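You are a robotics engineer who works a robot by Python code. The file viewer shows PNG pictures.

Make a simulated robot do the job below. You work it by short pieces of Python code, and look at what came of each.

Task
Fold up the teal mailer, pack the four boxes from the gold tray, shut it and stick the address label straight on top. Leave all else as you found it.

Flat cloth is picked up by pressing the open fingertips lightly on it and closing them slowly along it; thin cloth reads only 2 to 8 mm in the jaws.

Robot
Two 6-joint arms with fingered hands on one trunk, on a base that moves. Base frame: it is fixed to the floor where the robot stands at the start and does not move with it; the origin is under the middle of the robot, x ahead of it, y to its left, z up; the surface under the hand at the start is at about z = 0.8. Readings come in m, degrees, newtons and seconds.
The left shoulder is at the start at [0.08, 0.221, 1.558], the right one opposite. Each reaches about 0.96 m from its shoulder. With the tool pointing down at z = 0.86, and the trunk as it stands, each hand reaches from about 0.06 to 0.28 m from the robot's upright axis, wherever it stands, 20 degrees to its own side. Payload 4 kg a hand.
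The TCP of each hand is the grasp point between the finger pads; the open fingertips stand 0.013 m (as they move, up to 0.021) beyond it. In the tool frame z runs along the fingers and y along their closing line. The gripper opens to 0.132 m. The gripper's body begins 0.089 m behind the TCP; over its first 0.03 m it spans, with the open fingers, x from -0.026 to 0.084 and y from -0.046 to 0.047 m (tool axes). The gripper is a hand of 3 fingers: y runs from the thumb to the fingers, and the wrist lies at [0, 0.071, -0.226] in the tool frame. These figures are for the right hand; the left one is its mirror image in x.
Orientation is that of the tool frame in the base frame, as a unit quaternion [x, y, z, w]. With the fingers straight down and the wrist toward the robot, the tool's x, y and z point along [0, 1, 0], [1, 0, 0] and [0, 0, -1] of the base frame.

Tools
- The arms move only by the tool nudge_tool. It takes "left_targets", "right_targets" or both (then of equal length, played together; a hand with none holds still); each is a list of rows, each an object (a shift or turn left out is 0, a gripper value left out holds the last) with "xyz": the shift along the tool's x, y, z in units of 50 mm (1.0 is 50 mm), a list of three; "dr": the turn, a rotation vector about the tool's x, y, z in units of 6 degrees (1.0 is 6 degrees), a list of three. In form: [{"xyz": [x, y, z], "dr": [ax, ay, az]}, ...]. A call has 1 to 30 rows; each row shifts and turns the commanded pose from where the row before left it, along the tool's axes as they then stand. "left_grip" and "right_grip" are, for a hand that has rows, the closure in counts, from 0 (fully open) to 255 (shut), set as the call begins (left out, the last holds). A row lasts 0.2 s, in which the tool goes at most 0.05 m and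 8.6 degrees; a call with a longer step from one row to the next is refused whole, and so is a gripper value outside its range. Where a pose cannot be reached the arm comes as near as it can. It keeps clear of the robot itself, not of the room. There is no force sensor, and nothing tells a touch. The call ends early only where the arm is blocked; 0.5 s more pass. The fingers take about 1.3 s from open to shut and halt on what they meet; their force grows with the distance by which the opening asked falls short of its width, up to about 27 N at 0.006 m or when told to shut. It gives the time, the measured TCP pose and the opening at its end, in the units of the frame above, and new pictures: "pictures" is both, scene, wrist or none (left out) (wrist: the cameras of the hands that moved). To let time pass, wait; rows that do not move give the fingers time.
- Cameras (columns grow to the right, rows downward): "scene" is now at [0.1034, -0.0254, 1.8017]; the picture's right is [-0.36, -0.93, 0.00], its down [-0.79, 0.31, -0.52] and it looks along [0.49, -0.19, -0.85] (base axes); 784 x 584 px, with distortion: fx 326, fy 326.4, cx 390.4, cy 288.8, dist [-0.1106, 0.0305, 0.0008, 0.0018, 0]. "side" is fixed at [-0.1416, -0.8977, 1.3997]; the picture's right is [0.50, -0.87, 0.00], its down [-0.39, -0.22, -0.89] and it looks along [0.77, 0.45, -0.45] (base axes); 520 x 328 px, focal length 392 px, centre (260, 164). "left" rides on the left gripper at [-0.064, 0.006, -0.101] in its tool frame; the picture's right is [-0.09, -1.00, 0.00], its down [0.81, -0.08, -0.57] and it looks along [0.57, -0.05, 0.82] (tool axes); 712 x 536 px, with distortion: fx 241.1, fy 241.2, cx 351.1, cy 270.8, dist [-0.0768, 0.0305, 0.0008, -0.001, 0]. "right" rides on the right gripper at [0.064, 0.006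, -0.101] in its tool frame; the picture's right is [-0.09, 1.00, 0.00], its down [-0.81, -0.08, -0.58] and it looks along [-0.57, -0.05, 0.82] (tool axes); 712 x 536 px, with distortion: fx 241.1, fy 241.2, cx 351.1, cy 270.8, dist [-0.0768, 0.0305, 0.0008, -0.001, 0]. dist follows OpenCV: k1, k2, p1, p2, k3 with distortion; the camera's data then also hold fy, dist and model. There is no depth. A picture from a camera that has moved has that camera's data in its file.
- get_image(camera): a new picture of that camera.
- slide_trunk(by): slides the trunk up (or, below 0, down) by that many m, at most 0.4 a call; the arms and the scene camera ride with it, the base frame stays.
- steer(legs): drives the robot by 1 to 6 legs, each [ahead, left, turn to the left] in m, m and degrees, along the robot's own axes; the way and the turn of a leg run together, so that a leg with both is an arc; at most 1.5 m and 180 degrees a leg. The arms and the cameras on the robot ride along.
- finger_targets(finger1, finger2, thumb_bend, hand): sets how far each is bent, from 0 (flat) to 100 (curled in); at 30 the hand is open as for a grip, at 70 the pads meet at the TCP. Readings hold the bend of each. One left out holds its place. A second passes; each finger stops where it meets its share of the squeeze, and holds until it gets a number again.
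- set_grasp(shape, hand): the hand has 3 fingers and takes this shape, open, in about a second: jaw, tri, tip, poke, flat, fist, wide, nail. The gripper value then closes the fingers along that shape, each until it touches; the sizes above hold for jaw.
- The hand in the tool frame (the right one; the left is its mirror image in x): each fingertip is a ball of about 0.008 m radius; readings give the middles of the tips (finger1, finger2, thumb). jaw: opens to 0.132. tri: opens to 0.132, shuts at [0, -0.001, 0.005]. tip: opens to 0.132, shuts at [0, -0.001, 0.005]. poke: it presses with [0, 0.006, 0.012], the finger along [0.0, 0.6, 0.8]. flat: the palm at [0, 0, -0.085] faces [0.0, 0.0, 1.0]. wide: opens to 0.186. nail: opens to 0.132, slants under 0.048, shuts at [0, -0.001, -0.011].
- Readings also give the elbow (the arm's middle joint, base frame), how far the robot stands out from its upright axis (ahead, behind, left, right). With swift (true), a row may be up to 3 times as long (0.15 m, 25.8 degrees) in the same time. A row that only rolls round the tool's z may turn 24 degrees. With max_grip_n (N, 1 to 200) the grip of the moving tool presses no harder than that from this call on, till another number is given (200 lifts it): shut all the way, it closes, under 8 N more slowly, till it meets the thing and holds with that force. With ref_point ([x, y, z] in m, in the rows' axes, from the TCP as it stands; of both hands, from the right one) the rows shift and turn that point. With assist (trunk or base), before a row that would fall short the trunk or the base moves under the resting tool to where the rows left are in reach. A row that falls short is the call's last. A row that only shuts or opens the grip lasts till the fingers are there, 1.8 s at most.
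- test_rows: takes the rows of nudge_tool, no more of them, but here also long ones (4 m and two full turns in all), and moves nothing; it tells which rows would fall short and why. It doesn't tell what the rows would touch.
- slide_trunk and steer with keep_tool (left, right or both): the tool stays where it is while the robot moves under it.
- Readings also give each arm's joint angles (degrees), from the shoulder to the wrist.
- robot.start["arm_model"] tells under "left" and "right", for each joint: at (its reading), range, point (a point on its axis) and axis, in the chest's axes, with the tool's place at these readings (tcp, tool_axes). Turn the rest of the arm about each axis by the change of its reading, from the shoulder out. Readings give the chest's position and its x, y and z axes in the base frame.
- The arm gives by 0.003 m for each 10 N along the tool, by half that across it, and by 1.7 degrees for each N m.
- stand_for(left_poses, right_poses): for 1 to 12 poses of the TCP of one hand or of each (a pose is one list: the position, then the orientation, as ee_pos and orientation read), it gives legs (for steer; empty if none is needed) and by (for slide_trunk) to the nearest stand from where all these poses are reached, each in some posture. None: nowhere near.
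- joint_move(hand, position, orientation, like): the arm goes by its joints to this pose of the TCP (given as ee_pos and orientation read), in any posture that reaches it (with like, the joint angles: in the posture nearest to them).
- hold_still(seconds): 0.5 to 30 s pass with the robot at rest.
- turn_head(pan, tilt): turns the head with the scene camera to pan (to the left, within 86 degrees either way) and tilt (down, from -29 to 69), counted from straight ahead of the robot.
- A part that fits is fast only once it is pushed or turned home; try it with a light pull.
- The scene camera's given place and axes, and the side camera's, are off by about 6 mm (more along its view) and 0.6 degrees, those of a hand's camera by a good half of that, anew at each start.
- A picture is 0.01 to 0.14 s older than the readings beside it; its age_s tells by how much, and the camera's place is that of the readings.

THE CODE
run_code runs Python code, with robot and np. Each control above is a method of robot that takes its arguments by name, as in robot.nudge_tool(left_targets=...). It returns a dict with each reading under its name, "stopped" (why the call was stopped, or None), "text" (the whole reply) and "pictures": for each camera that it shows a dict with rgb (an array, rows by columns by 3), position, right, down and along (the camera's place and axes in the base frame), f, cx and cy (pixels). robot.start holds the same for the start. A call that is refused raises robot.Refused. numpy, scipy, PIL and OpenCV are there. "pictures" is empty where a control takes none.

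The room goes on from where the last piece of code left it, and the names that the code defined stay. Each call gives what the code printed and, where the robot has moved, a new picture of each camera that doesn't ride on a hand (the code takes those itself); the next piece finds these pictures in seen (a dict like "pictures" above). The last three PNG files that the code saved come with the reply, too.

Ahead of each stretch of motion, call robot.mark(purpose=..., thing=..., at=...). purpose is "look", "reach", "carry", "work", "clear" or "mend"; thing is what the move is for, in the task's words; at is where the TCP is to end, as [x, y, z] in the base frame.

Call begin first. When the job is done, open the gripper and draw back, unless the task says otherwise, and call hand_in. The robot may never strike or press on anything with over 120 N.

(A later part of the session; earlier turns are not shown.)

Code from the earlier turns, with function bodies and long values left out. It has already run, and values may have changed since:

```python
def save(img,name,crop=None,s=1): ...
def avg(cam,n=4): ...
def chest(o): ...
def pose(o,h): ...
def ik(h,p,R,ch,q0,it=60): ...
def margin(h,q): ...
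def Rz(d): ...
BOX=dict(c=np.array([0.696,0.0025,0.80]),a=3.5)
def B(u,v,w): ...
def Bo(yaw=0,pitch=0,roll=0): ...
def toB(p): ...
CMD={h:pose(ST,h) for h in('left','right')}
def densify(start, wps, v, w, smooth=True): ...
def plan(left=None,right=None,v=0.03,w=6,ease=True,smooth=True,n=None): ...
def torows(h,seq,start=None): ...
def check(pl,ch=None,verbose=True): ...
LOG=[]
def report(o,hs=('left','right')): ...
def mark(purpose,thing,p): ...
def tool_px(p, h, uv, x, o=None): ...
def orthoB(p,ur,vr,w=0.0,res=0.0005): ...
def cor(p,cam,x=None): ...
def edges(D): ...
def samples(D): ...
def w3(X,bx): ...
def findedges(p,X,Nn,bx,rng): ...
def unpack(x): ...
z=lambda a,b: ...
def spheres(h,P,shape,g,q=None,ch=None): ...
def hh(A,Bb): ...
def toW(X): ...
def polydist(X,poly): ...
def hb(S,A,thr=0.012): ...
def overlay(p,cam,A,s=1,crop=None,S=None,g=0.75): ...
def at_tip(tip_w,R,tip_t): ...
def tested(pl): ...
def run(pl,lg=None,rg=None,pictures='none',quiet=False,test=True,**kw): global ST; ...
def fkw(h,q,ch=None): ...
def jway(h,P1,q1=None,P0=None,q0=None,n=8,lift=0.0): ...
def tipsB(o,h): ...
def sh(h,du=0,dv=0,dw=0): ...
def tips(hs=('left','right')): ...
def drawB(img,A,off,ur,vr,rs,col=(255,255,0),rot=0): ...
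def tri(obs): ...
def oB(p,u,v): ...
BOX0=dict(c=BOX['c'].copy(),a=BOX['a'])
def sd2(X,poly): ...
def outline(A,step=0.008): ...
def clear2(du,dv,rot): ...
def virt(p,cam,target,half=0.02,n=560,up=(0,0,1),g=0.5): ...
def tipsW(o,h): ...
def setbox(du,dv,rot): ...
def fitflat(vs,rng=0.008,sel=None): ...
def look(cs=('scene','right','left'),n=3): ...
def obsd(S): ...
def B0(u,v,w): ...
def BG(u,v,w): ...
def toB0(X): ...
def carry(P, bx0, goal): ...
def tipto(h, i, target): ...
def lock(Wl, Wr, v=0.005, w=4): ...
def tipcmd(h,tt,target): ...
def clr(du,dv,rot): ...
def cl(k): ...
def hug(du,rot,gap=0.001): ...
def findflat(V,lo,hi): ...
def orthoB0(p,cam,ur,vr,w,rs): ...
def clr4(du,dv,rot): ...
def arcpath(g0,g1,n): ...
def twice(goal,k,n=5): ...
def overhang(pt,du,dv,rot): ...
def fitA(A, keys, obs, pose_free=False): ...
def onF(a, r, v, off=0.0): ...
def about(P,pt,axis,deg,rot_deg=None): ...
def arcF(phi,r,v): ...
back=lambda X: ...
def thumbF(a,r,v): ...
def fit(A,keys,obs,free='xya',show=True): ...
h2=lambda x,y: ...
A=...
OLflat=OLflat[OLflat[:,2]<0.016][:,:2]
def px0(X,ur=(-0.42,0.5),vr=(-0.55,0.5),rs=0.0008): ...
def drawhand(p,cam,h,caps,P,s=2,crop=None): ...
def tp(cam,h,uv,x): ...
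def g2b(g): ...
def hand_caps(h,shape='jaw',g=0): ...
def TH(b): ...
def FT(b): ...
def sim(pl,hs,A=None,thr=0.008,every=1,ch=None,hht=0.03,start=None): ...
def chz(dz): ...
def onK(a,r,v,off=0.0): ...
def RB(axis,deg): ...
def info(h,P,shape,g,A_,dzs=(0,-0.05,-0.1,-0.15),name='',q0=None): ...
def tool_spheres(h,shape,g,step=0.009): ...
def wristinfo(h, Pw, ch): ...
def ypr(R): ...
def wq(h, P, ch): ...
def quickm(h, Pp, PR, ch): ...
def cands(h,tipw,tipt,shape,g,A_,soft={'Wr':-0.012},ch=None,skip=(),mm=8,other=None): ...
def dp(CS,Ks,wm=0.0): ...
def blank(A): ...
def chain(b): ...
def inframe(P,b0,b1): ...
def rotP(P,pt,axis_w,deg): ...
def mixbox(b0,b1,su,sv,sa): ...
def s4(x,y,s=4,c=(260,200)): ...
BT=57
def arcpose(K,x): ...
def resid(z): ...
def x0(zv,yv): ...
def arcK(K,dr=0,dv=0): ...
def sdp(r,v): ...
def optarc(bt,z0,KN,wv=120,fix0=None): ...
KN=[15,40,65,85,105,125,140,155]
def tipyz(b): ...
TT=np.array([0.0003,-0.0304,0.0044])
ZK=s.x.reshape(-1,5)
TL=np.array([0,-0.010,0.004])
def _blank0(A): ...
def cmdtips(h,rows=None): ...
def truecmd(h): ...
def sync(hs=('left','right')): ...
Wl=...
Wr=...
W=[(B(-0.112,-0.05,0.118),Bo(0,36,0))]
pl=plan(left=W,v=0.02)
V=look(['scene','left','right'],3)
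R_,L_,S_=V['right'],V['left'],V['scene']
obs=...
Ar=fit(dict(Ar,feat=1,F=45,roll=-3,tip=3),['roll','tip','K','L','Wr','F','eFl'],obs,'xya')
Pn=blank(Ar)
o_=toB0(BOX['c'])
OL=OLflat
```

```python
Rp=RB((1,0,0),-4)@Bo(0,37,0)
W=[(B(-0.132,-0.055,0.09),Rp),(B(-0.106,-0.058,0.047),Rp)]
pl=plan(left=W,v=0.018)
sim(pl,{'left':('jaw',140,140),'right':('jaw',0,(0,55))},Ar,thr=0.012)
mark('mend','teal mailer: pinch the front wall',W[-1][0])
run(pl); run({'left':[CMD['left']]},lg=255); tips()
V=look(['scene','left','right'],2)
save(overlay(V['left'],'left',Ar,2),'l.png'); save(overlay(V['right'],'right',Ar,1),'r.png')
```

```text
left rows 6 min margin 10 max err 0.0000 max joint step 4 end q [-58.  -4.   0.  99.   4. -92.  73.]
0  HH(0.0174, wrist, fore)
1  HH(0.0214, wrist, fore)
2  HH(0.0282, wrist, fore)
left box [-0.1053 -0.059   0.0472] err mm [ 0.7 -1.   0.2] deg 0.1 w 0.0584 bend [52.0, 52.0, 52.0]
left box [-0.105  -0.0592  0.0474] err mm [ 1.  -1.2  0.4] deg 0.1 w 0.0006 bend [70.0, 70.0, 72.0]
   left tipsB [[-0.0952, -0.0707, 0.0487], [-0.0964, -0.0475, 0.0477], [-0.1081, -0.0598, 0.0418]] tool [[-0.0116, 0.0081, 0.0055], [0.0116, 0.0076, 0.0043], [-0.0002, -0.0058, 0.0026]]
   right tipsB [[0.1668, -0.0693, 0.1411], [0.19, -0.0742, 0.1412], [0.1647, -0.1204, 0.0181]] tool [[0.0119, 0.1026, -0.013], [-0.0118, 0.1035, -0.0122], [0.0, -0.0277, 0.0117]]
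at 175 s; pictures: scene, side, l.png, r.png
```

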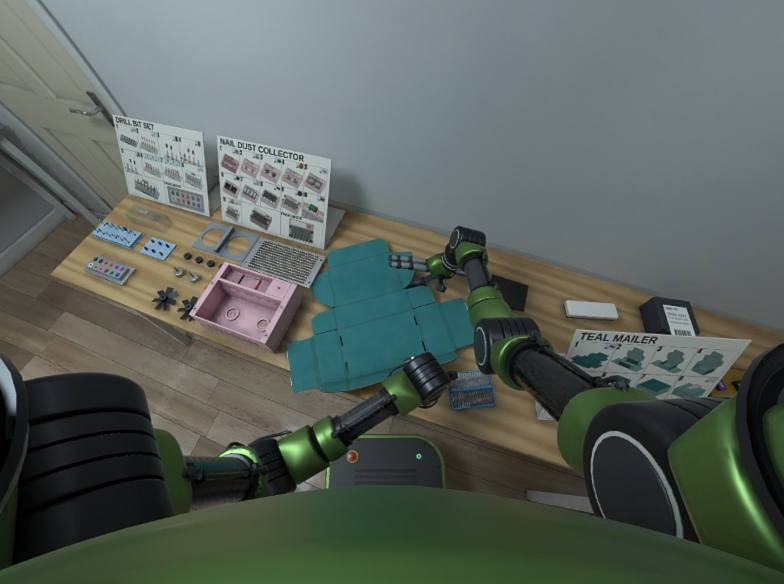

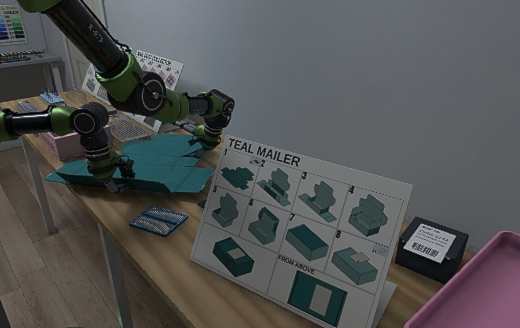

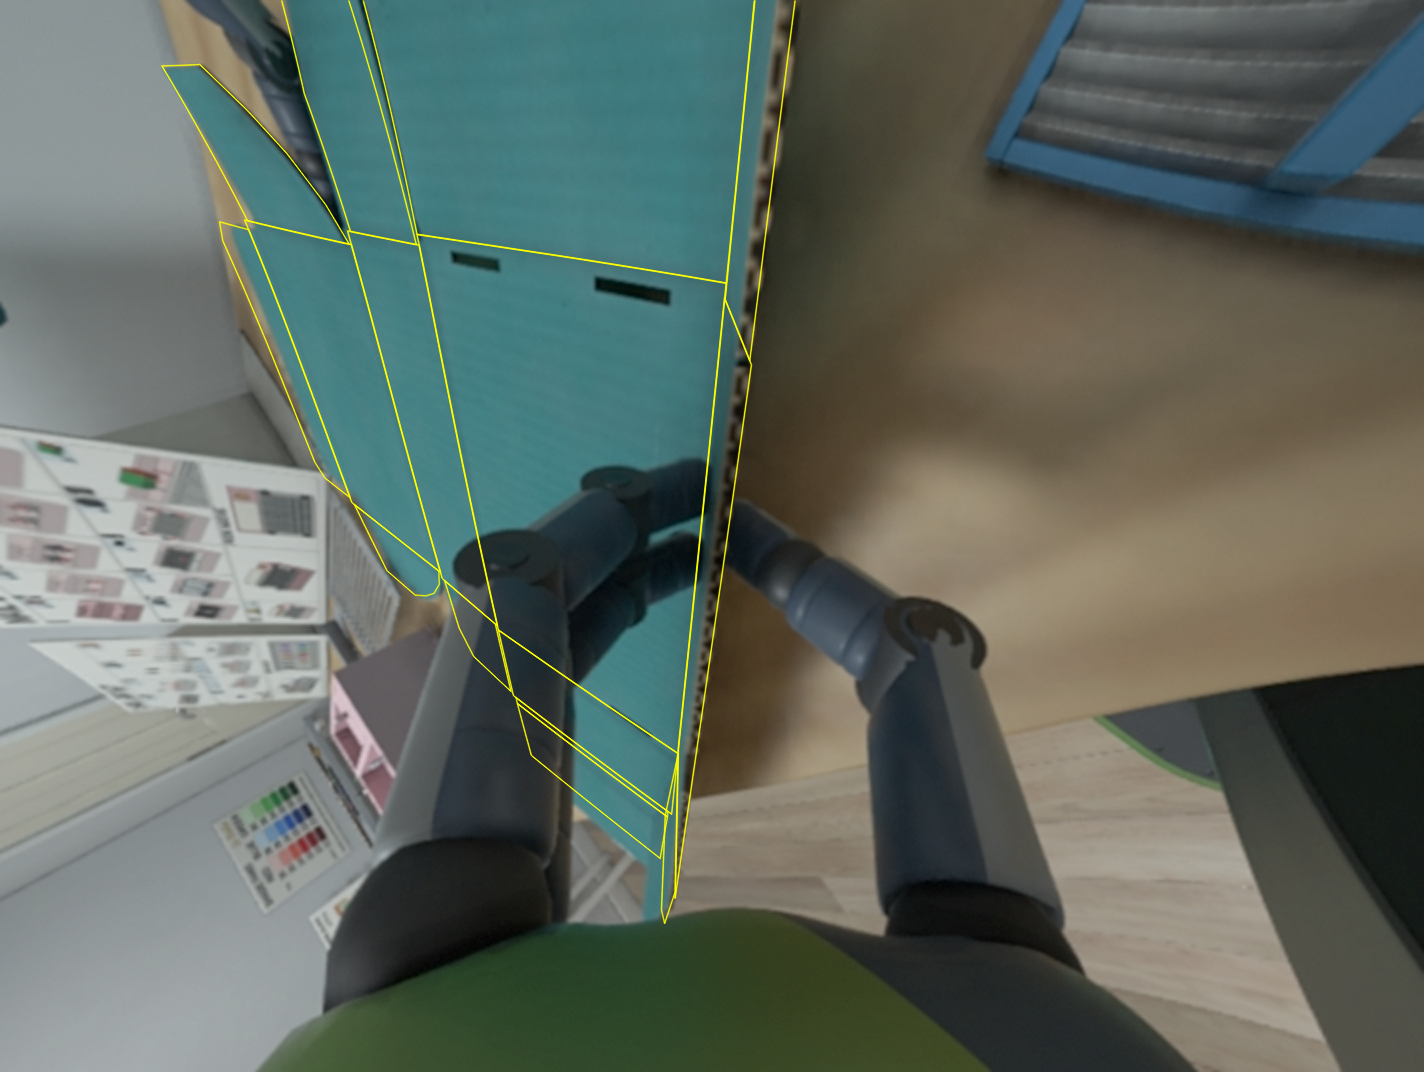

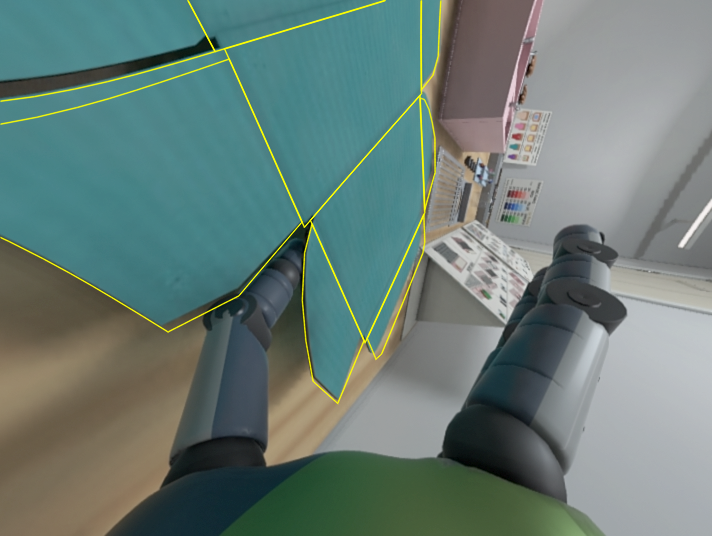

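```python
BOXP=dict(BOX); setbox(-0.10,0.007,4.5); GOAL=dict(BOX); BOX.update(BOXP)
PIN0=CMD['left']; Wl=[]
for su,sv,sa,ro in((0.0,0.0,0.0,3),(0.3,0.3,0.3,4.5),(1,1,1,4.5)):
    b=mixbox(BOXP,GOAL,su,sv,sa); P=inframe(PIN0,BOXP,b)
    Wl.append(rotP(P,b['c']+Rz(b['a'])@[0,0.13,0],Rz(b['a'])@[1,0,0],-ro))
BOX.update(GOAL); Pg=at_tip(B(0.184,-0.108,0.016),Bo(84,60,0),TT); Ag=dict(Ar,roll=-7.5,tip=1.5,K=-1,L=0)
Wr=[sh('right',0,0,-0.002),(0.6*CMD['right'][0]+0.4*Pg[0]-[0,0,0.001],CMD['right'][1]),Pg]
pl=lock(Wl,Wr,v=0.006,w=1.5)
sim(pl,{'left':('jaw',255,255),'right':('jaw',0,(0,57))},Ag,thr=0.004,every=3)
mark('mend','teal mailer: turn the blank clear of the grille',Wl[-1][0])
run(pl)
ST=robot.finger_targets(thumb_bend=57,hand='right'); LOG.append(ST); tips()
V=look(['scene','left','right'],3)
save(overlay(V['right'],'right',Ag,2),'r.png'); save(overlay(V['scene'],'scene',Ag,4,crop=(260,200,540,420)),'s.png'); save(overlay(V['left'],'left',Ag,2),'l.png')
```

```text
left rows 8 min margin 24 max err 0.0002 max joint step 2 end q [-58. -10.   0. 107.   6. -90.  66.]
right rows 8 min margin 35 max err 0.0002 max joint step 3 end q [  1.  34.   0.  37.  21. -73. -99.]
2  L{F: (-8, th2)}
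5  L{F: (-3, th2)}
7  L{F: (-1, f22)}
left box [-0.1062 -0.055   0.0609] err mm [-0.2 -1.3 -0.8] deg 0.4 w 0.0003 bend [70.0, 70.0, 72.0]
right box [ 0.1858 -0.0954  0.0457] err mm [0.3 1.3 1.1] deg 0.2 w 0.119 bend [1.0, 0.0, 69.0]
   left tipsB [[-0.0965, -0.0664, 0.0631], [-0.0977, -0.0433, 0.0603], [-0.1094, -0.056, 0.0554]] tool [[-0.0116, 0.0081, 0.0055], [0.0116, 0.0076, 0.0043], [-0.0002, -0.0058, 0.0026]]
   right tipsB [[0.1785, -0.0543, 0.1412], [0.2022, -0.0557, 0.1414], [0.1839, -0.1081, 0.0158]] tool [[0.0119, 0.1026, -0.013], [-0.0118, 0.1035, -0.0122], [0.0003, -0.0324, 0.0038]]
at 178 s; pictures: scene, side, r.png, s.png, l.png
```

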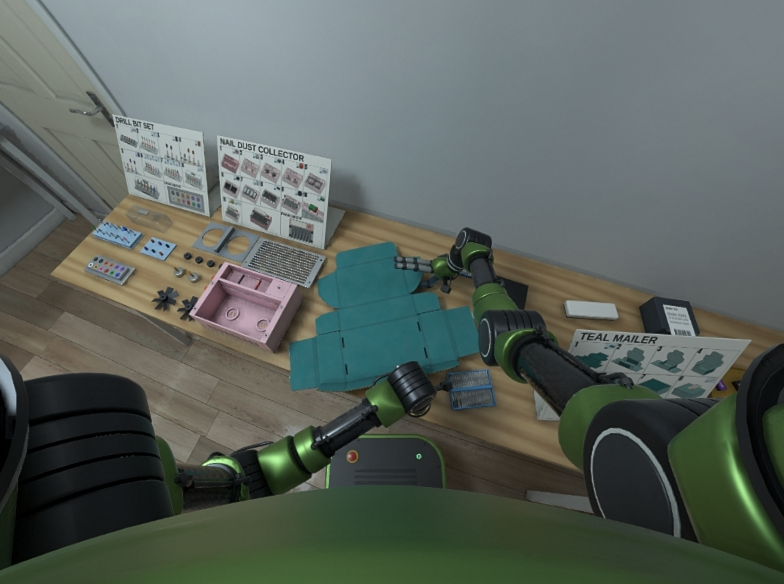

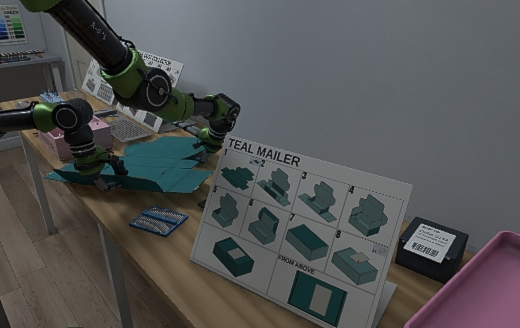

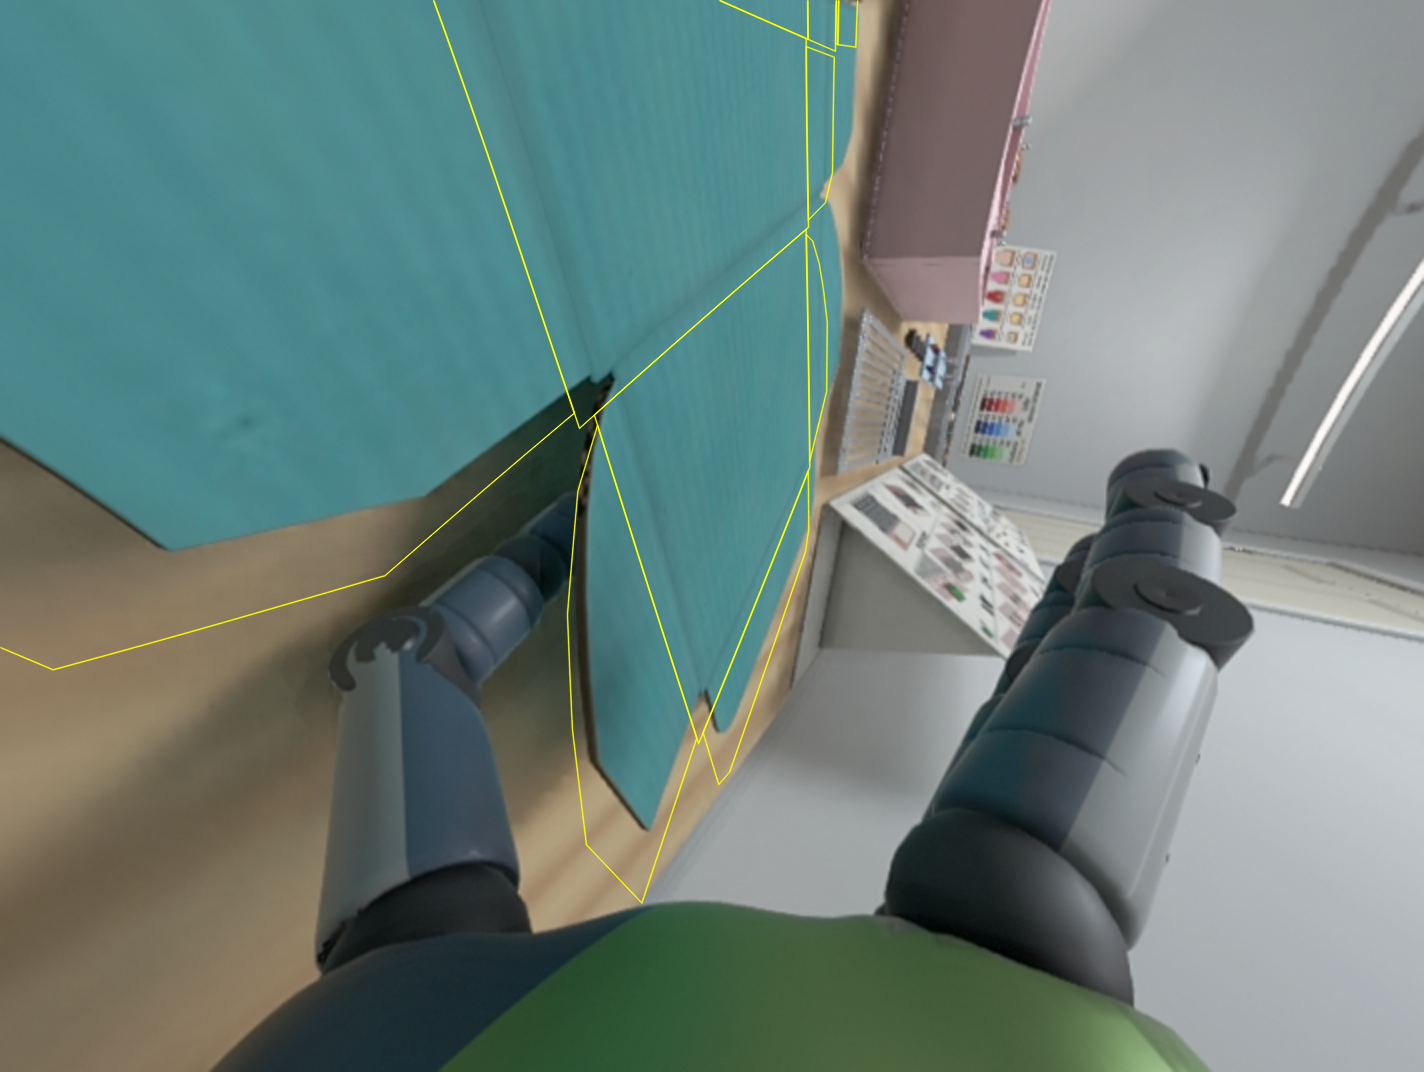

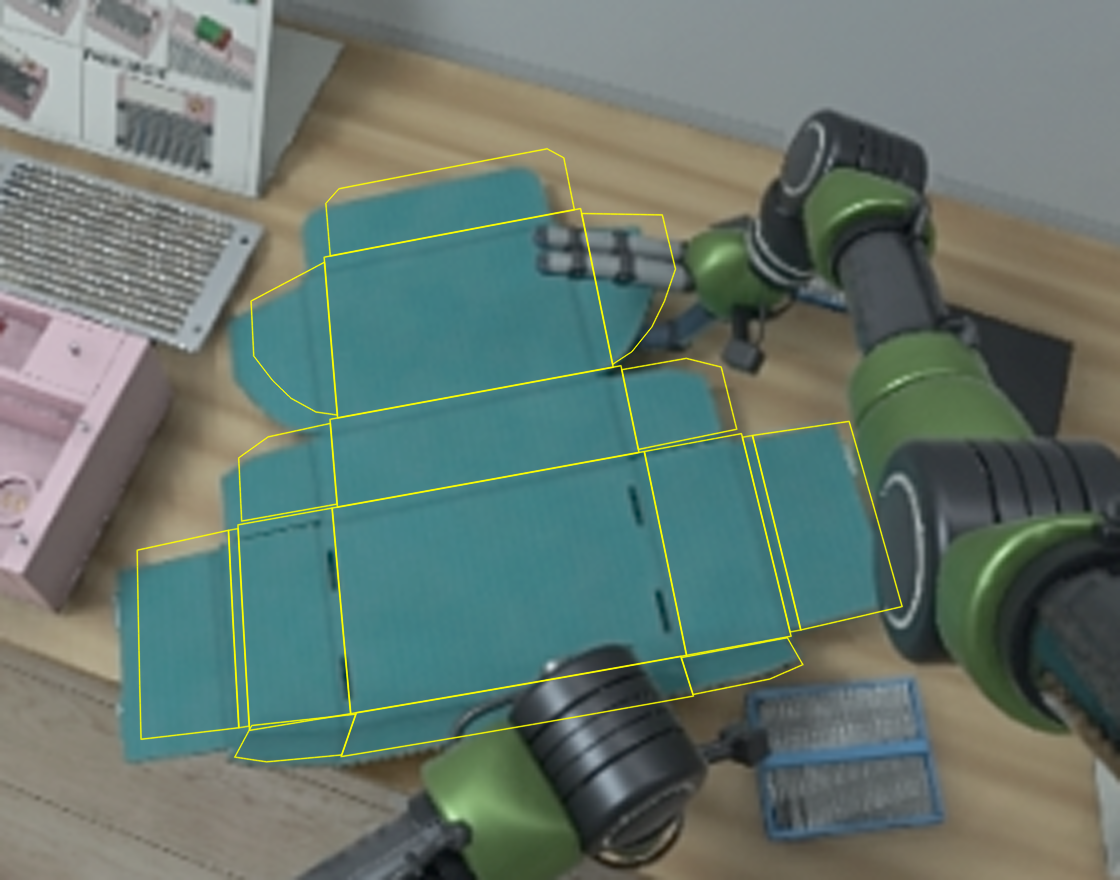

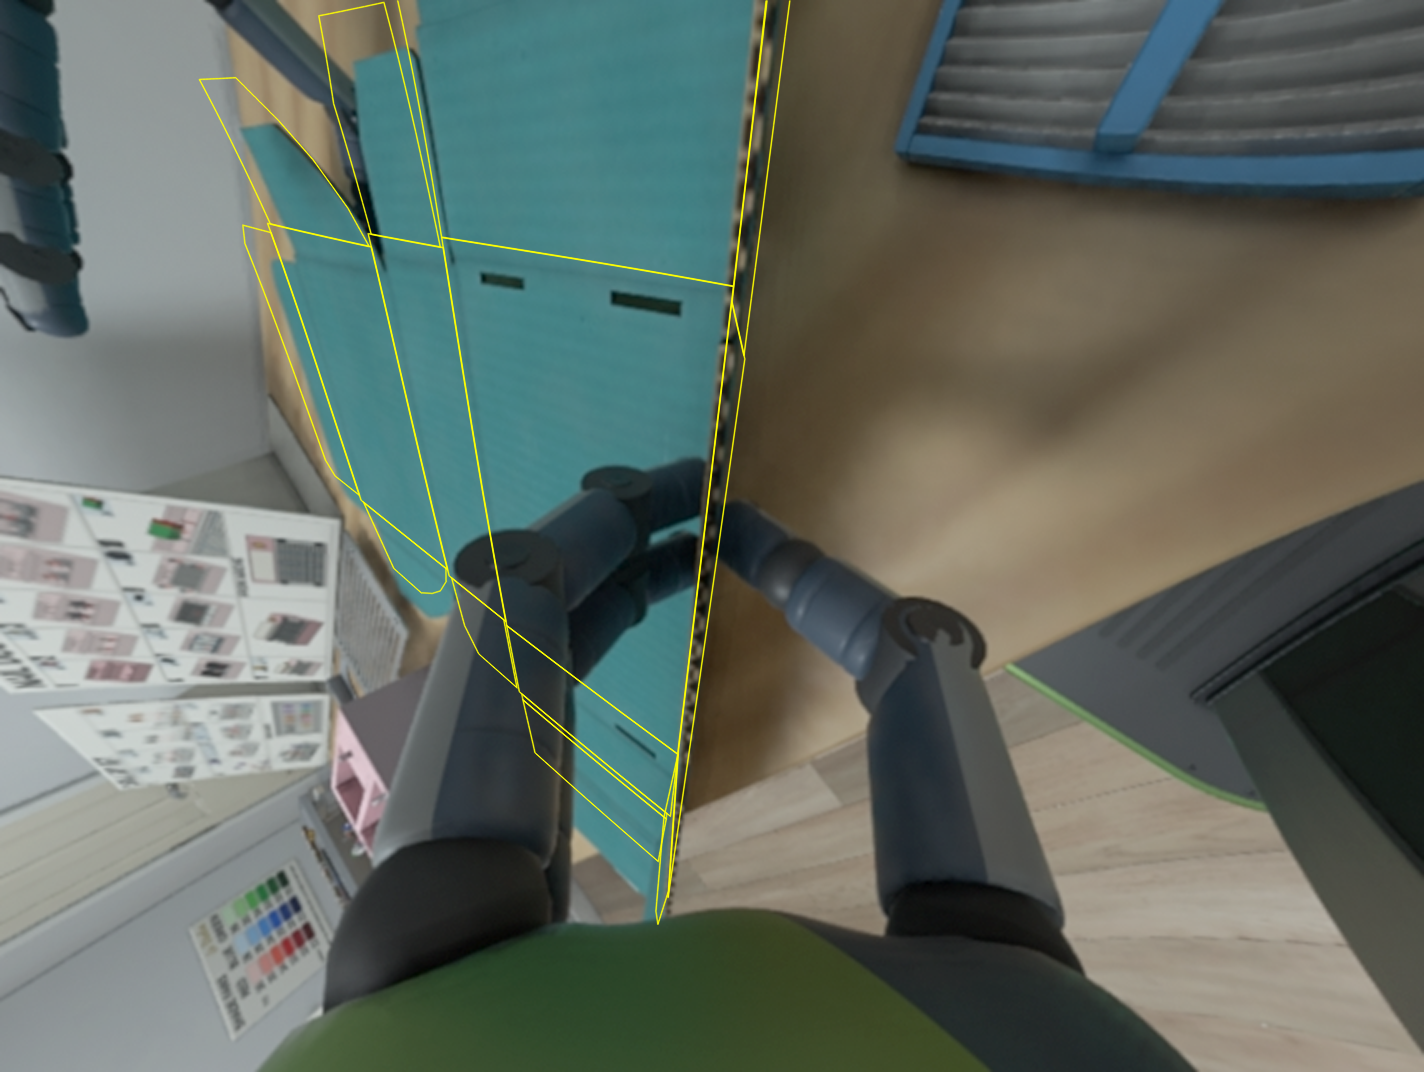

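```python
R_,L_,S_=V['right'],V['left'],V['scene']
obs=[('right',R_,('eKr',2),h2(170,549)),('right',R_,('eKr',3),h2(424,496)),('right',R_,('eKr',4),h2(590,378)),('right',R_,('Wr',5),h2(651,829)),('right',R_,('Wr',4),h2(596,760)),('right',R_,('Wr',0),h2(615,378)),
('left',L_,('slotKr',0),h2(523,288)),('left',L_,('slotKr',1),h2(481,283)),('left',L_,('slotFr',0),h2(611,304)),('left',L_,('slotFr',1),h2(680,315)),('left',L_,('slotFl',1),h2(655,757)),('left',L_,('slotFl',0),h2(615,724)),('left',L_,('T',0),h2(296,263)),('left',L_,('eKr',0),h2(452,261)),('left',L_,('eKr',2),h2(355,63)),('left',L_,('Wr',5),h2(241,129)),('left',L_,('Wr',4),h2(278,124)),
('left',L_,('F',1,2),h2(745,150)),('left',L_,('F',1,2),h2(700,620)),
('scene',S_,('Il',1),s4(126,761)),('scene',S_,('Il',2),s4(119,572)),('scene',S_,('Ir',2),s4(839,427)),('scene',S_,('Wl',5),s4(231,318))]
Ar=fit(dict(Ag,feat=1,dw=0),['roll','tip','dw','K','L','Wr','F'],obs,'xya')
Ar.pop('feat'); tips()
Pn=blank(Ar); print(Pn['Wr'][:4].round(3)); print(Pn['base'].round(3)); print(Pn['Wl'][5].round(3))
o_=toB0(BOX['c']); print({k:round(v*1000) for k,v in clear2(o_[0],o_[1],BOX['a']-BOX0['a']).items()})
for h in('left','right'):
    (p,R),e=truecmd(h); print(h,((pose(ST,h)[0]-p)@Rz(BOX['a'])*1000).round(1),((CMD[h][0]-p)@Rz(BOX['a'])*1000).round(1))
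```

```text
{'roll': -5.0, 'tip': -1.4, 'dw': 0.0, 'K': 1.8, 'L': -1.8, 'Wr': 11.2, 'F': 56.6} box [-0.1111  0.0125  0.    ] 7.27 res [ 0.8  0.7 -2.2  2.6  0.1 -6.9 -3.4  0.  -0.4  3.  -1.5 -0.3  0.9  1.6
  0.3  0.8 -0.3  0.2  0.7  0.6  0.4  1.3 -0.2  1.3 -0.6  1.7  0.9  4.4
 -3.9 -0.  -0.6  1.  -4.1  0.6  0.7 -0.9  0.7  1.3  0.2  0.6 -1.  -0.4
 -0.8  0.5]
   left tipsB [[-0.0893, -0.0685, 0.0631], [-0.0893, -0.0455, 0.0603], [-0.1016, -0.0576, 0.0554]] tool [[-0.0116, 0.0081, 0.0055], [0.0116, 0.0076, 0.0043], [-0.0002, -0.0058, 0.0026]]
   right tipsB [[0.186, -0.0698, 0.1412], [0.2096, -0.0723, 0.1414], [0.1888, -0.1238, 0.0158]] tool [[0.0119, 0.1026, -0.013], [-0.0118, 0.1035, -0.0122], [0.0003, -0.0324, 0.0038]]
[[ 0.153 -0.107  0.031]
 [ 0.159 -0.123  0.035]
 [ 0.175 -0.141  0.04 ]
 [ 0.194 -0.155  0.044]]
[[-0.077 -0.117  0.035]
 [ 0.077 -0.117  0.031]
 [ 0.077  0.117  0.011]
 [-0.077  0.118  0.014]]
[0.271 0.17  0.003]
{'pink': 25, 'grille': 10, 'cardL': 51, 'filtF': 20, 'pad1': 12, 'pad2': 84, 'filtB': 81, 'cardR': 145, 'wall': 100}
left [-0.2 -1.5 -0.3] [ 0.2 -0.3  0.5]
right [0.4 0.9 0.9] [ 0.1 -0.5 -0.3]
at 178 s; pictures: scene, side
```

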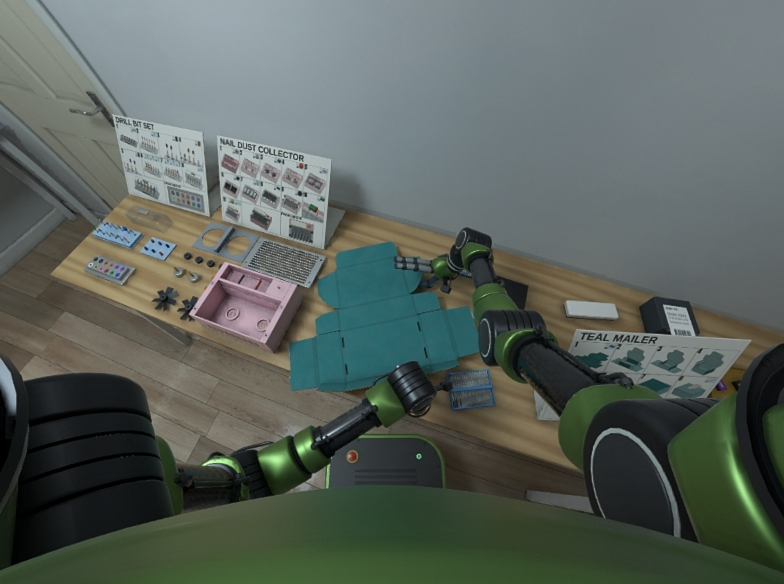

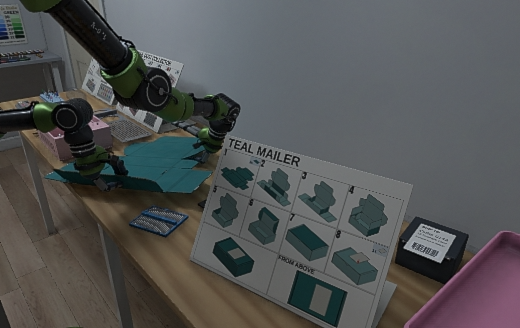

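```python
sync()
piv=CMD['left'][0].copy(); d=Rz(BOX['a'])@[0.004,-0.003,0]
Pl1=rotP(CMD['left'],piv,[0,0,1],-2.2); Pl1=(Pl1[0]+d,Pl1[1])
Pl2=(Pl1[0]+Rz(BOX['a'])@[0,-0.002,-0.020],RB((1,0,0),4)@Pl1[1])
BOX['c']=piv+Rz(-2.2)@(BOX['c']-piv)+d; BOX['a']-=2.2
Pg=at_tip(B(0.183,-0.097,0.017),Bo(84,61,0),TT)
pl=lock([Pl1,Pl2],[Pg,Pg],v=0.007,w=1.5)
sim(pl,{'left':('jaw',255,255),'right':('jaw',0,(0,57))},Ar,thr=0.002,every=2)
mark('carry','teal mailer: set the blank down on the thumb',Pl2[0])
run(pl)
run({'left':[CMD['left']]},lg=190)
Rh=Bo(0,36,0); p=toB(CMD['left'][0])
W1=[(B(p[0]-0.014,p[1],p[2]+0.024),Bo(0,37,0)),(B(-0.125,-0.058,0.092),Rh),(B(-0.09,-0.058,0.105),Rh)]
mark('reach','teal mailer: hold the base down',at_tip(B(0,-0.072,0.002),Rh,TL)[0])
pl=plan(left=W1,v=0.02,ease=False); sim(pl,{'left':('jaw',190,190),'right':('jaw',0,(0,BT))},dict(A,F=55,roll=-3,tip=3),thr=0.003); run(pl)
pl=plan(left=[at_tip(B(-0.02,-0.068,0.07),Rh,TL),at_tip(B(0,-0.072,0.04),Rh,TL),at_tip(B(0,-0.072,0.02),Rh,TL),at_tip(B(0,-0.072,0.002),Rh,TL)],v=0.016)
run(pl,lg=250); tips(); report(ST)
V=look(['scene','left','right'],3); Ag=dict(A,F=55,K=14,Wr=12)
save(overlay(V['right'],'right',Ag,2),'r.png'); save(overlay(V['scene'],'scene',Ag,4,crop=(260,200,540,420)),'s.png'); save(overlay(V['left'],'left',Ag,2),'l.png')
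```

```text
left rows 5 min margin 24 max err 0.0001 max joint step 3 end q [-58.  -7.   0. 101.   5. -91.  64.]
right rows 5 min margin 36 max err 0.0000 max joint step 3 end q [  0.  32.   0.  39.  22. -74. -99.]
1  L{F: (-1, f12)}
3  L{F: (-8, f22)}
4  L{F: (-8, f22)}
left box [-0.0969 -0.0578  0.0423] err mm [ 1.4 -0.6  1.1] deg 0.2 w 0.0004 bend [70.0, 71.0, 72.0]
right box [ 0.1854 -0.0858  0.0463] err mm [1.  0.4 0.5] deg 0.2 w 0.1215 bend [1.0, 0.0, 56.0]
left box [-0.0969 -0.058   0.0422] err mm [ 1.4 -0.8  1. ] deg 0.1 w 0.0335 bend [60.0, 60.0, 60.0]
left rows 5 min margin 9 max err 0.0000 max joint step 5 end q [ -58.   -3.    0.  108.    4. -106.   68.]
3  HH(0.0269, wrist, fore)
4  HH(0.0212, wrist, fore)
left box [-0.0891 -0.0598  0.1046] err mm [ 0.9 -1.8 -0.4] deg 0.2 w 0.0335 bend [60.0, 60.0, 60.0]
left box [ 0.0054 -0.0716  0.015 ] err mm [-0.4  0.4  3.8] deg 0.2 w 0.0023 bend [69.0, 69.0, 74.0]
   left tipsB [[0.0158, -0.0835, 0.0159], [0.0155, -0.0597, 0.0169], [0.0025, -0.0713, 0.01]] tool [[-0.0118, 0.009, 0.0054], [0.012, 0.0093, 0.0044], [0.0003, -0.0052, 0.0023]]
   right tipsB [[0.1768, -0.0463, 0.1418], [0.2004, -0.0476, 0.1423], [0.1838, -0.095, 0.0153]] tool [[0.0119, 0.1026, -0.013], [-0.0118, 0.1035, -0.0122], [0.0003, -0.0312, 0.0064]]
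left box [ 0.0054 -0.0716  0.015 ] err mm [-0.4  0.4  3.8] deg 0.2 w 0.0023 bend [69.0, 69.0, 74.0]
right box [ 0.1849 -0.0856  0.0458] err mm [0.5 0.6 0. ] deg 0.2 w 0.121 bend [1.0, 0.0, 59.0]
at 186 s; pictures: scene, side, r.png, s.png, l.png
```

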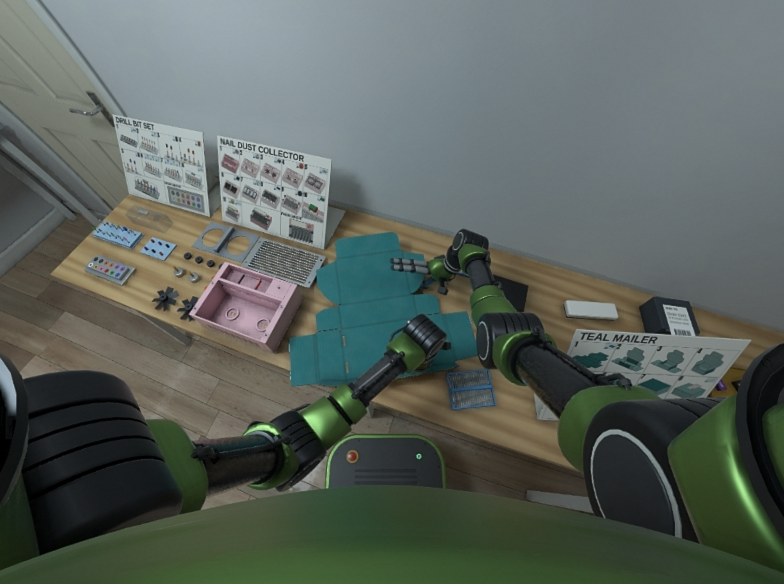

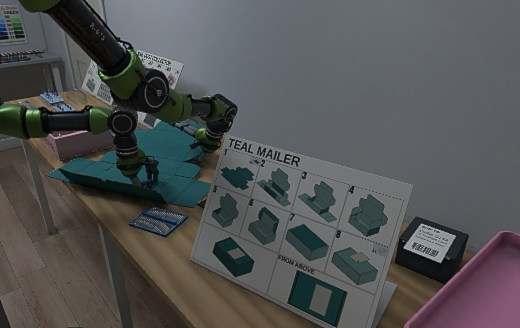

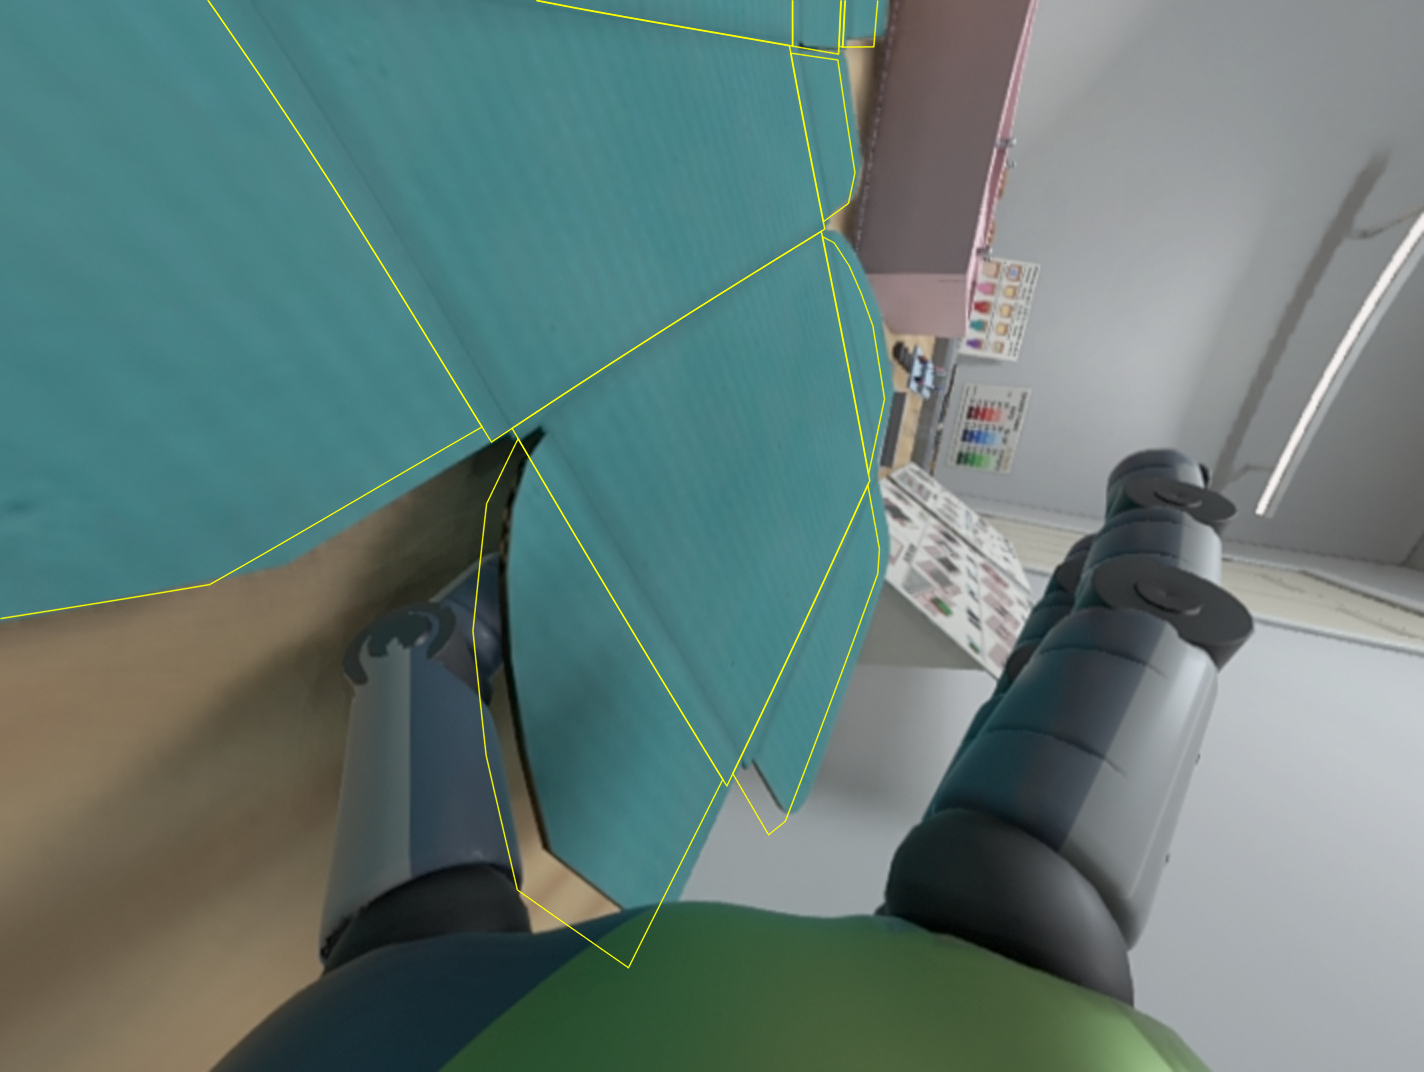

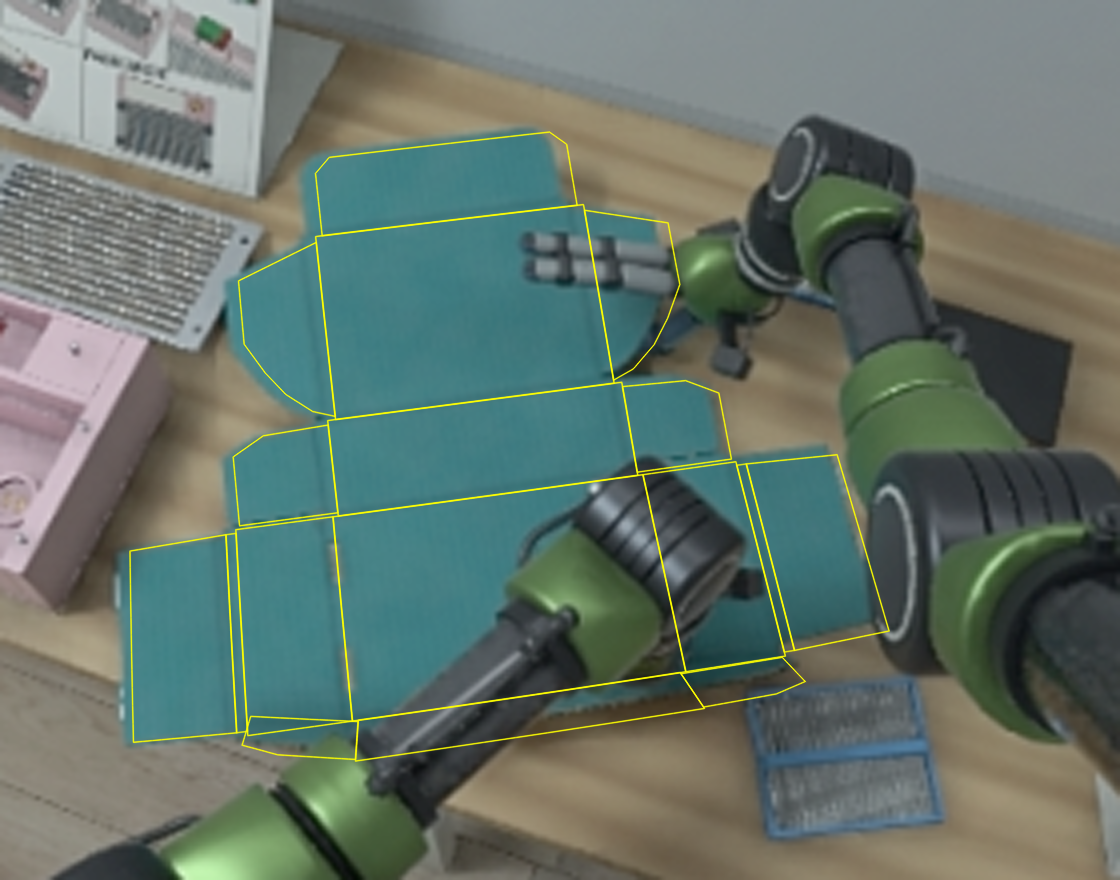

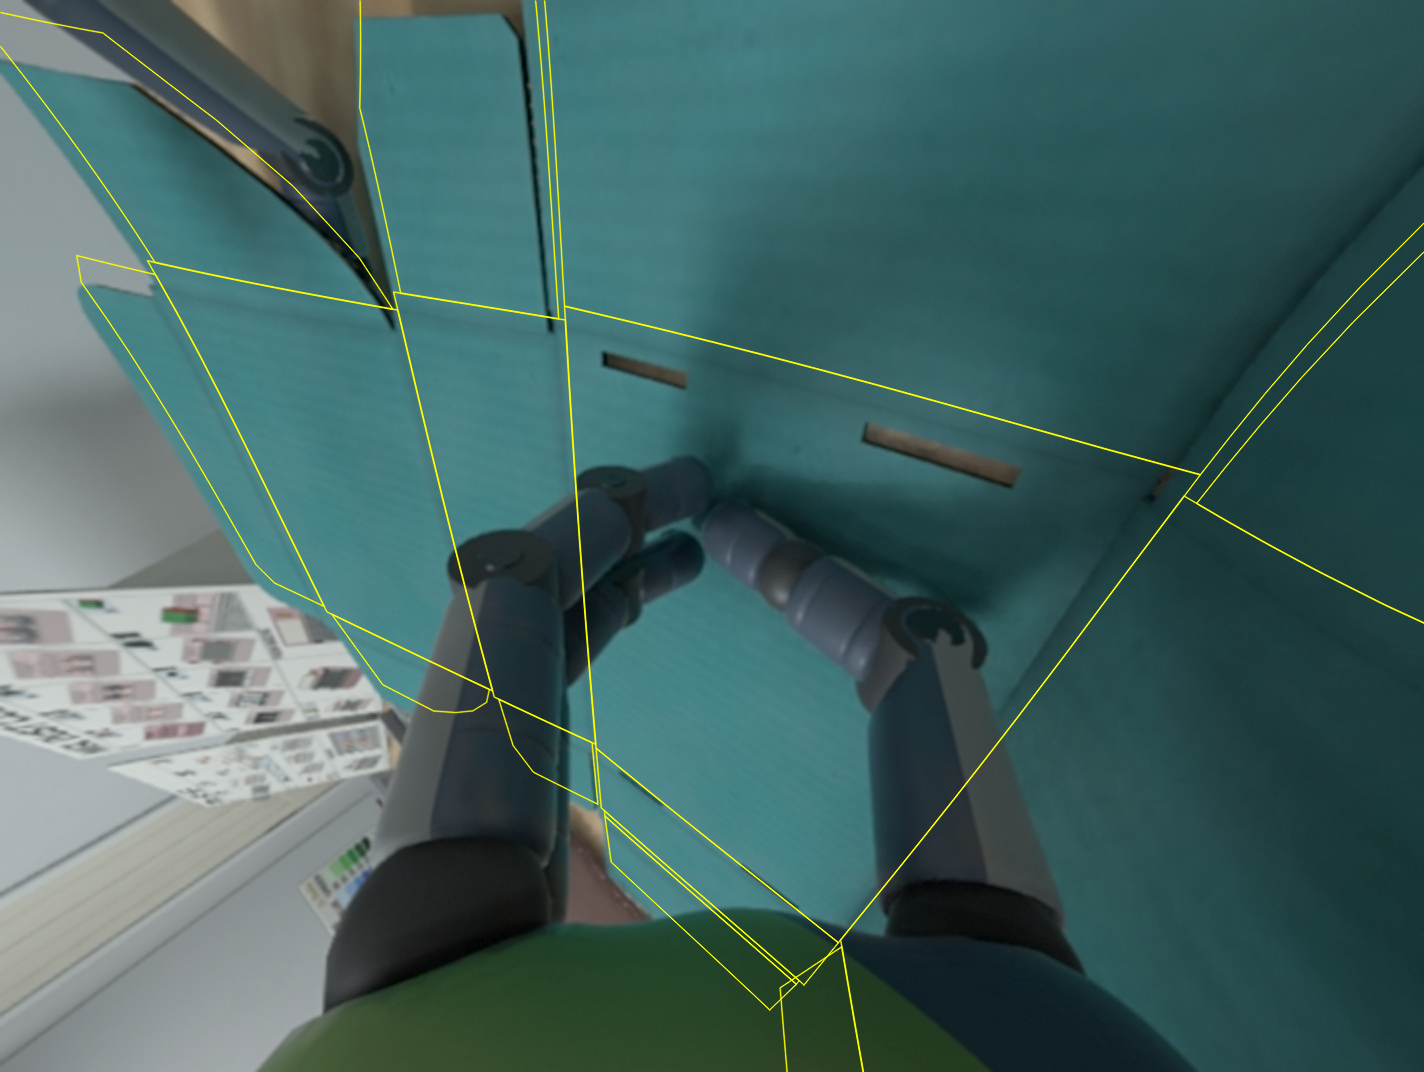

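```python
R_,L_,S_=V['right'],V['left'],V['scene']
obs=[('right',R_,('eKr',3),h2(285,566)),('right',R_,('eKr',4),h2(518,432)),('right',R_,('Wr',4),h2(547,848)),('right',R_,('Wr',0),h2(546,431)),('right',R_,('T',0),h2(754,760)),
('left',L_,('slotKr',0),h2(686,388)),('left',L_,('slotKr',1),h2(602,364)),('left',L_,('slotFr',0),h2(862,441)),('left',L_,('slotFr',1),h2(1013,487)),('left',L_,('slotKl',1),h2(620,772)),('left',L_,('T',0),h2(153,296)),('left',L_,('eKr',0),h2(549,331)),('left',L_,('eKr',2),h2(357,18)),('left',L_,('Wr',4),h2(132,85)),
('scene',S_,('Il',1),s4(126,745)),('scene',S_,('Il',2),s4(120,553)),('scene',S_,('Ir',2),s4(827,445)),('scene',S_,('Wl',5),s4(227,281))]
Ar=fit(dict(Ag,feat=1),['K','L','Wr'],obs,'xya'); Ar.pop('feat'); tips()
def arcK2(K,r,v): 
    x=np.array([np.interp(K,KN,ZK[:,j]) for j in range(5)]); x[3]=r; x[4]=v; return arcpose(K,x)
def rK(K): return np.interp(K,[15,60,110,140,160],[0.106,0.104,0.103,0.096,0.094])
def vK(K): return np.interp(K,[15,50,85,115,140,160],[-0.101,-0.106,-0.116,-0.119,-0.108,-0.104])
SL=spheres('left',pose(ST,'left'),'jaw',250,ST['left_joint angles']); q=np.array(ST['right_joint angles'])
for K in(25,40,55,70,85,95,105,115,125,140,155):
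    P=arcK2(K,rK(K),vK(K)); q,e=ik('right',*P,chest(ST),q,100); S=spheres('right',P,'jaw',(0,BT),q)
    print(K,hb(S,dict(A,K=K),0.006),obsd(S),hh(S,SL),'| L',hb(SL,dict(A,K=K-3,L=12),0.02).get('T') if K<115 else '',int(margin('right',q)))
```

```text
{'K': 14.6, 'L': 0.9, 'Wr': 8.2} box [-0.1031  0.0113  0.    ] 6.15 res [ 0.8  3.6 -1.  -3.4 -0.5  2.7  1.2  2.3  0.1 -1.3  0.1  0.   0.5  0.1
 -0.  -0.2  0.4  0.6  0.6 -3.   0.2  1.5  1.4  2.8  1.2  0.9  0.4 -2.2
  0.6  0.6  0.4  0.8 -0.   0.6 -0.5  0.3]
   left tipsB [[0.0125, -0.0883, 0.0159], [0.0127, -0.0645, 0.0169], [-0.0005, -0.0759, 0.01]] tool [[-0.0118, 0.009, 0.0054], [0.012, 0.0093, 0.0044], [0.0003, -0.0052, 0.0023]]
   right tipsB [[0.1742, -0.0542, 0.1418], [0.1978, -0.056, 0.1423], [0.1803, -0.103, 0.0153]] tool [[0.0119, 0.1026, -0.013], [-0.0118, 0.1035, -0.0122], [0.0003, -0.0312, 0.0064]]
25 {'L': (2, 'th2'), 'Wr': (0, 'th1')} {} (0.0454, 'fore', 'wrist') | L None 43
40 {'L': (2, 'th2'), 'Wr': (2, 'th2')} {} (0.054, 'fore', 'wrist') | L None 41
55 {'L': (2, 'th2'), 'Wr': (2, 'th2')} {} (0.0644, 'fore', 'wrist') | L None 38
70 {'L': (3, 'th2'), 'Wr': (2, 'th2')} {} (0.0763, 'f12', 'wrist') | L None 35
85 {'L': (5, 'th2'), 'Wr': (2, 'th2')} {} (0.051, 'f12', 'wrist') | L None 32
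95 {'Wr': (2, 'th2')} {} (0.039, 'f12', 'wrist') | L None 29
105 {'Wr': (2, 'th2')} {} (0.0328, 'f12', 'wrist') | L (-2, 'wrist') 26
115 {'Wr': (2, 'th2')} {} (0.0276, 'f12', 'wrist') | L  24
125 {'L': (5, 'th2'), 'eKr': (2, 'th0'), 'Wr': (2, 'th2')} {} (0.0158, 'th2', 'f10') | L  23
140 {'L': (2, 'th2'), 'eKr': (3, 'th0'), 'Wr': (2, 'th1')} {} (0.0012, 'th2', 'f10') | L  25
155 {'L': (2, 'th2'), 'eKr': (5, 'th1'), 'Wr': (1, 'th1')} {} (-0.0119, 'f22', 'neck') | L  23
at 186 s; pictures: none, as the robot has not moved
```

```python
W=[arcK2(K,rK(K),vK(K)) for K in(25,35,45,55)]
pl=plan(right=W,v=0.012); N=len(pl['right']); pl['left']=[sh('left',0,0,-0.002)]*N
mark('work','teal mailer: fold the back wall up',W[-1][0])
run(pl); tips()
V=look(['left','right'],2); Ag=dict(Ar,K=52,L=5)
save(np.vstack([overlay(V['right'],'right',Ag,1),overlay(V['left'],'left',Ag,1)]),'a.png')
```

```text
right box [ 0.1364 -0.1029  0.1092] err mm [0.6 1.4 0.2] deg 0.1 w 0.1228 bend [1.0, 0.0, 58.0]
left box [ 0.0041 -0.0768  0.0164] err mm [ 1.4 -0.1  7.2] deg 0.5 w 0.0028 bend [69.0, 69.0, 69.0]
   left tipsB [[0.0143, -0.0888, 0.0174], [0.0144, -0.065, 0.0183], [-0.0006, -0.0766, 0.0085]] tool [[-0.0118, 0.009, 0.0054], [0.012, 0.0093, 0.0044], [0.0002, -0.0084, 0.0036]]
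   right tipsB [[0.0938, -0.0895, 0.2032], [0.1161, -0.0907, 0.2113], [0.1463, -0.1052, 0.0776]] tool [[0.0119, 0.1026, -0.013], [-0.0118, 0.1035, -0.0122], [0.0003, -0.0326, 0.0058]]
at 189 s; pictures: scene, side, a.png
```

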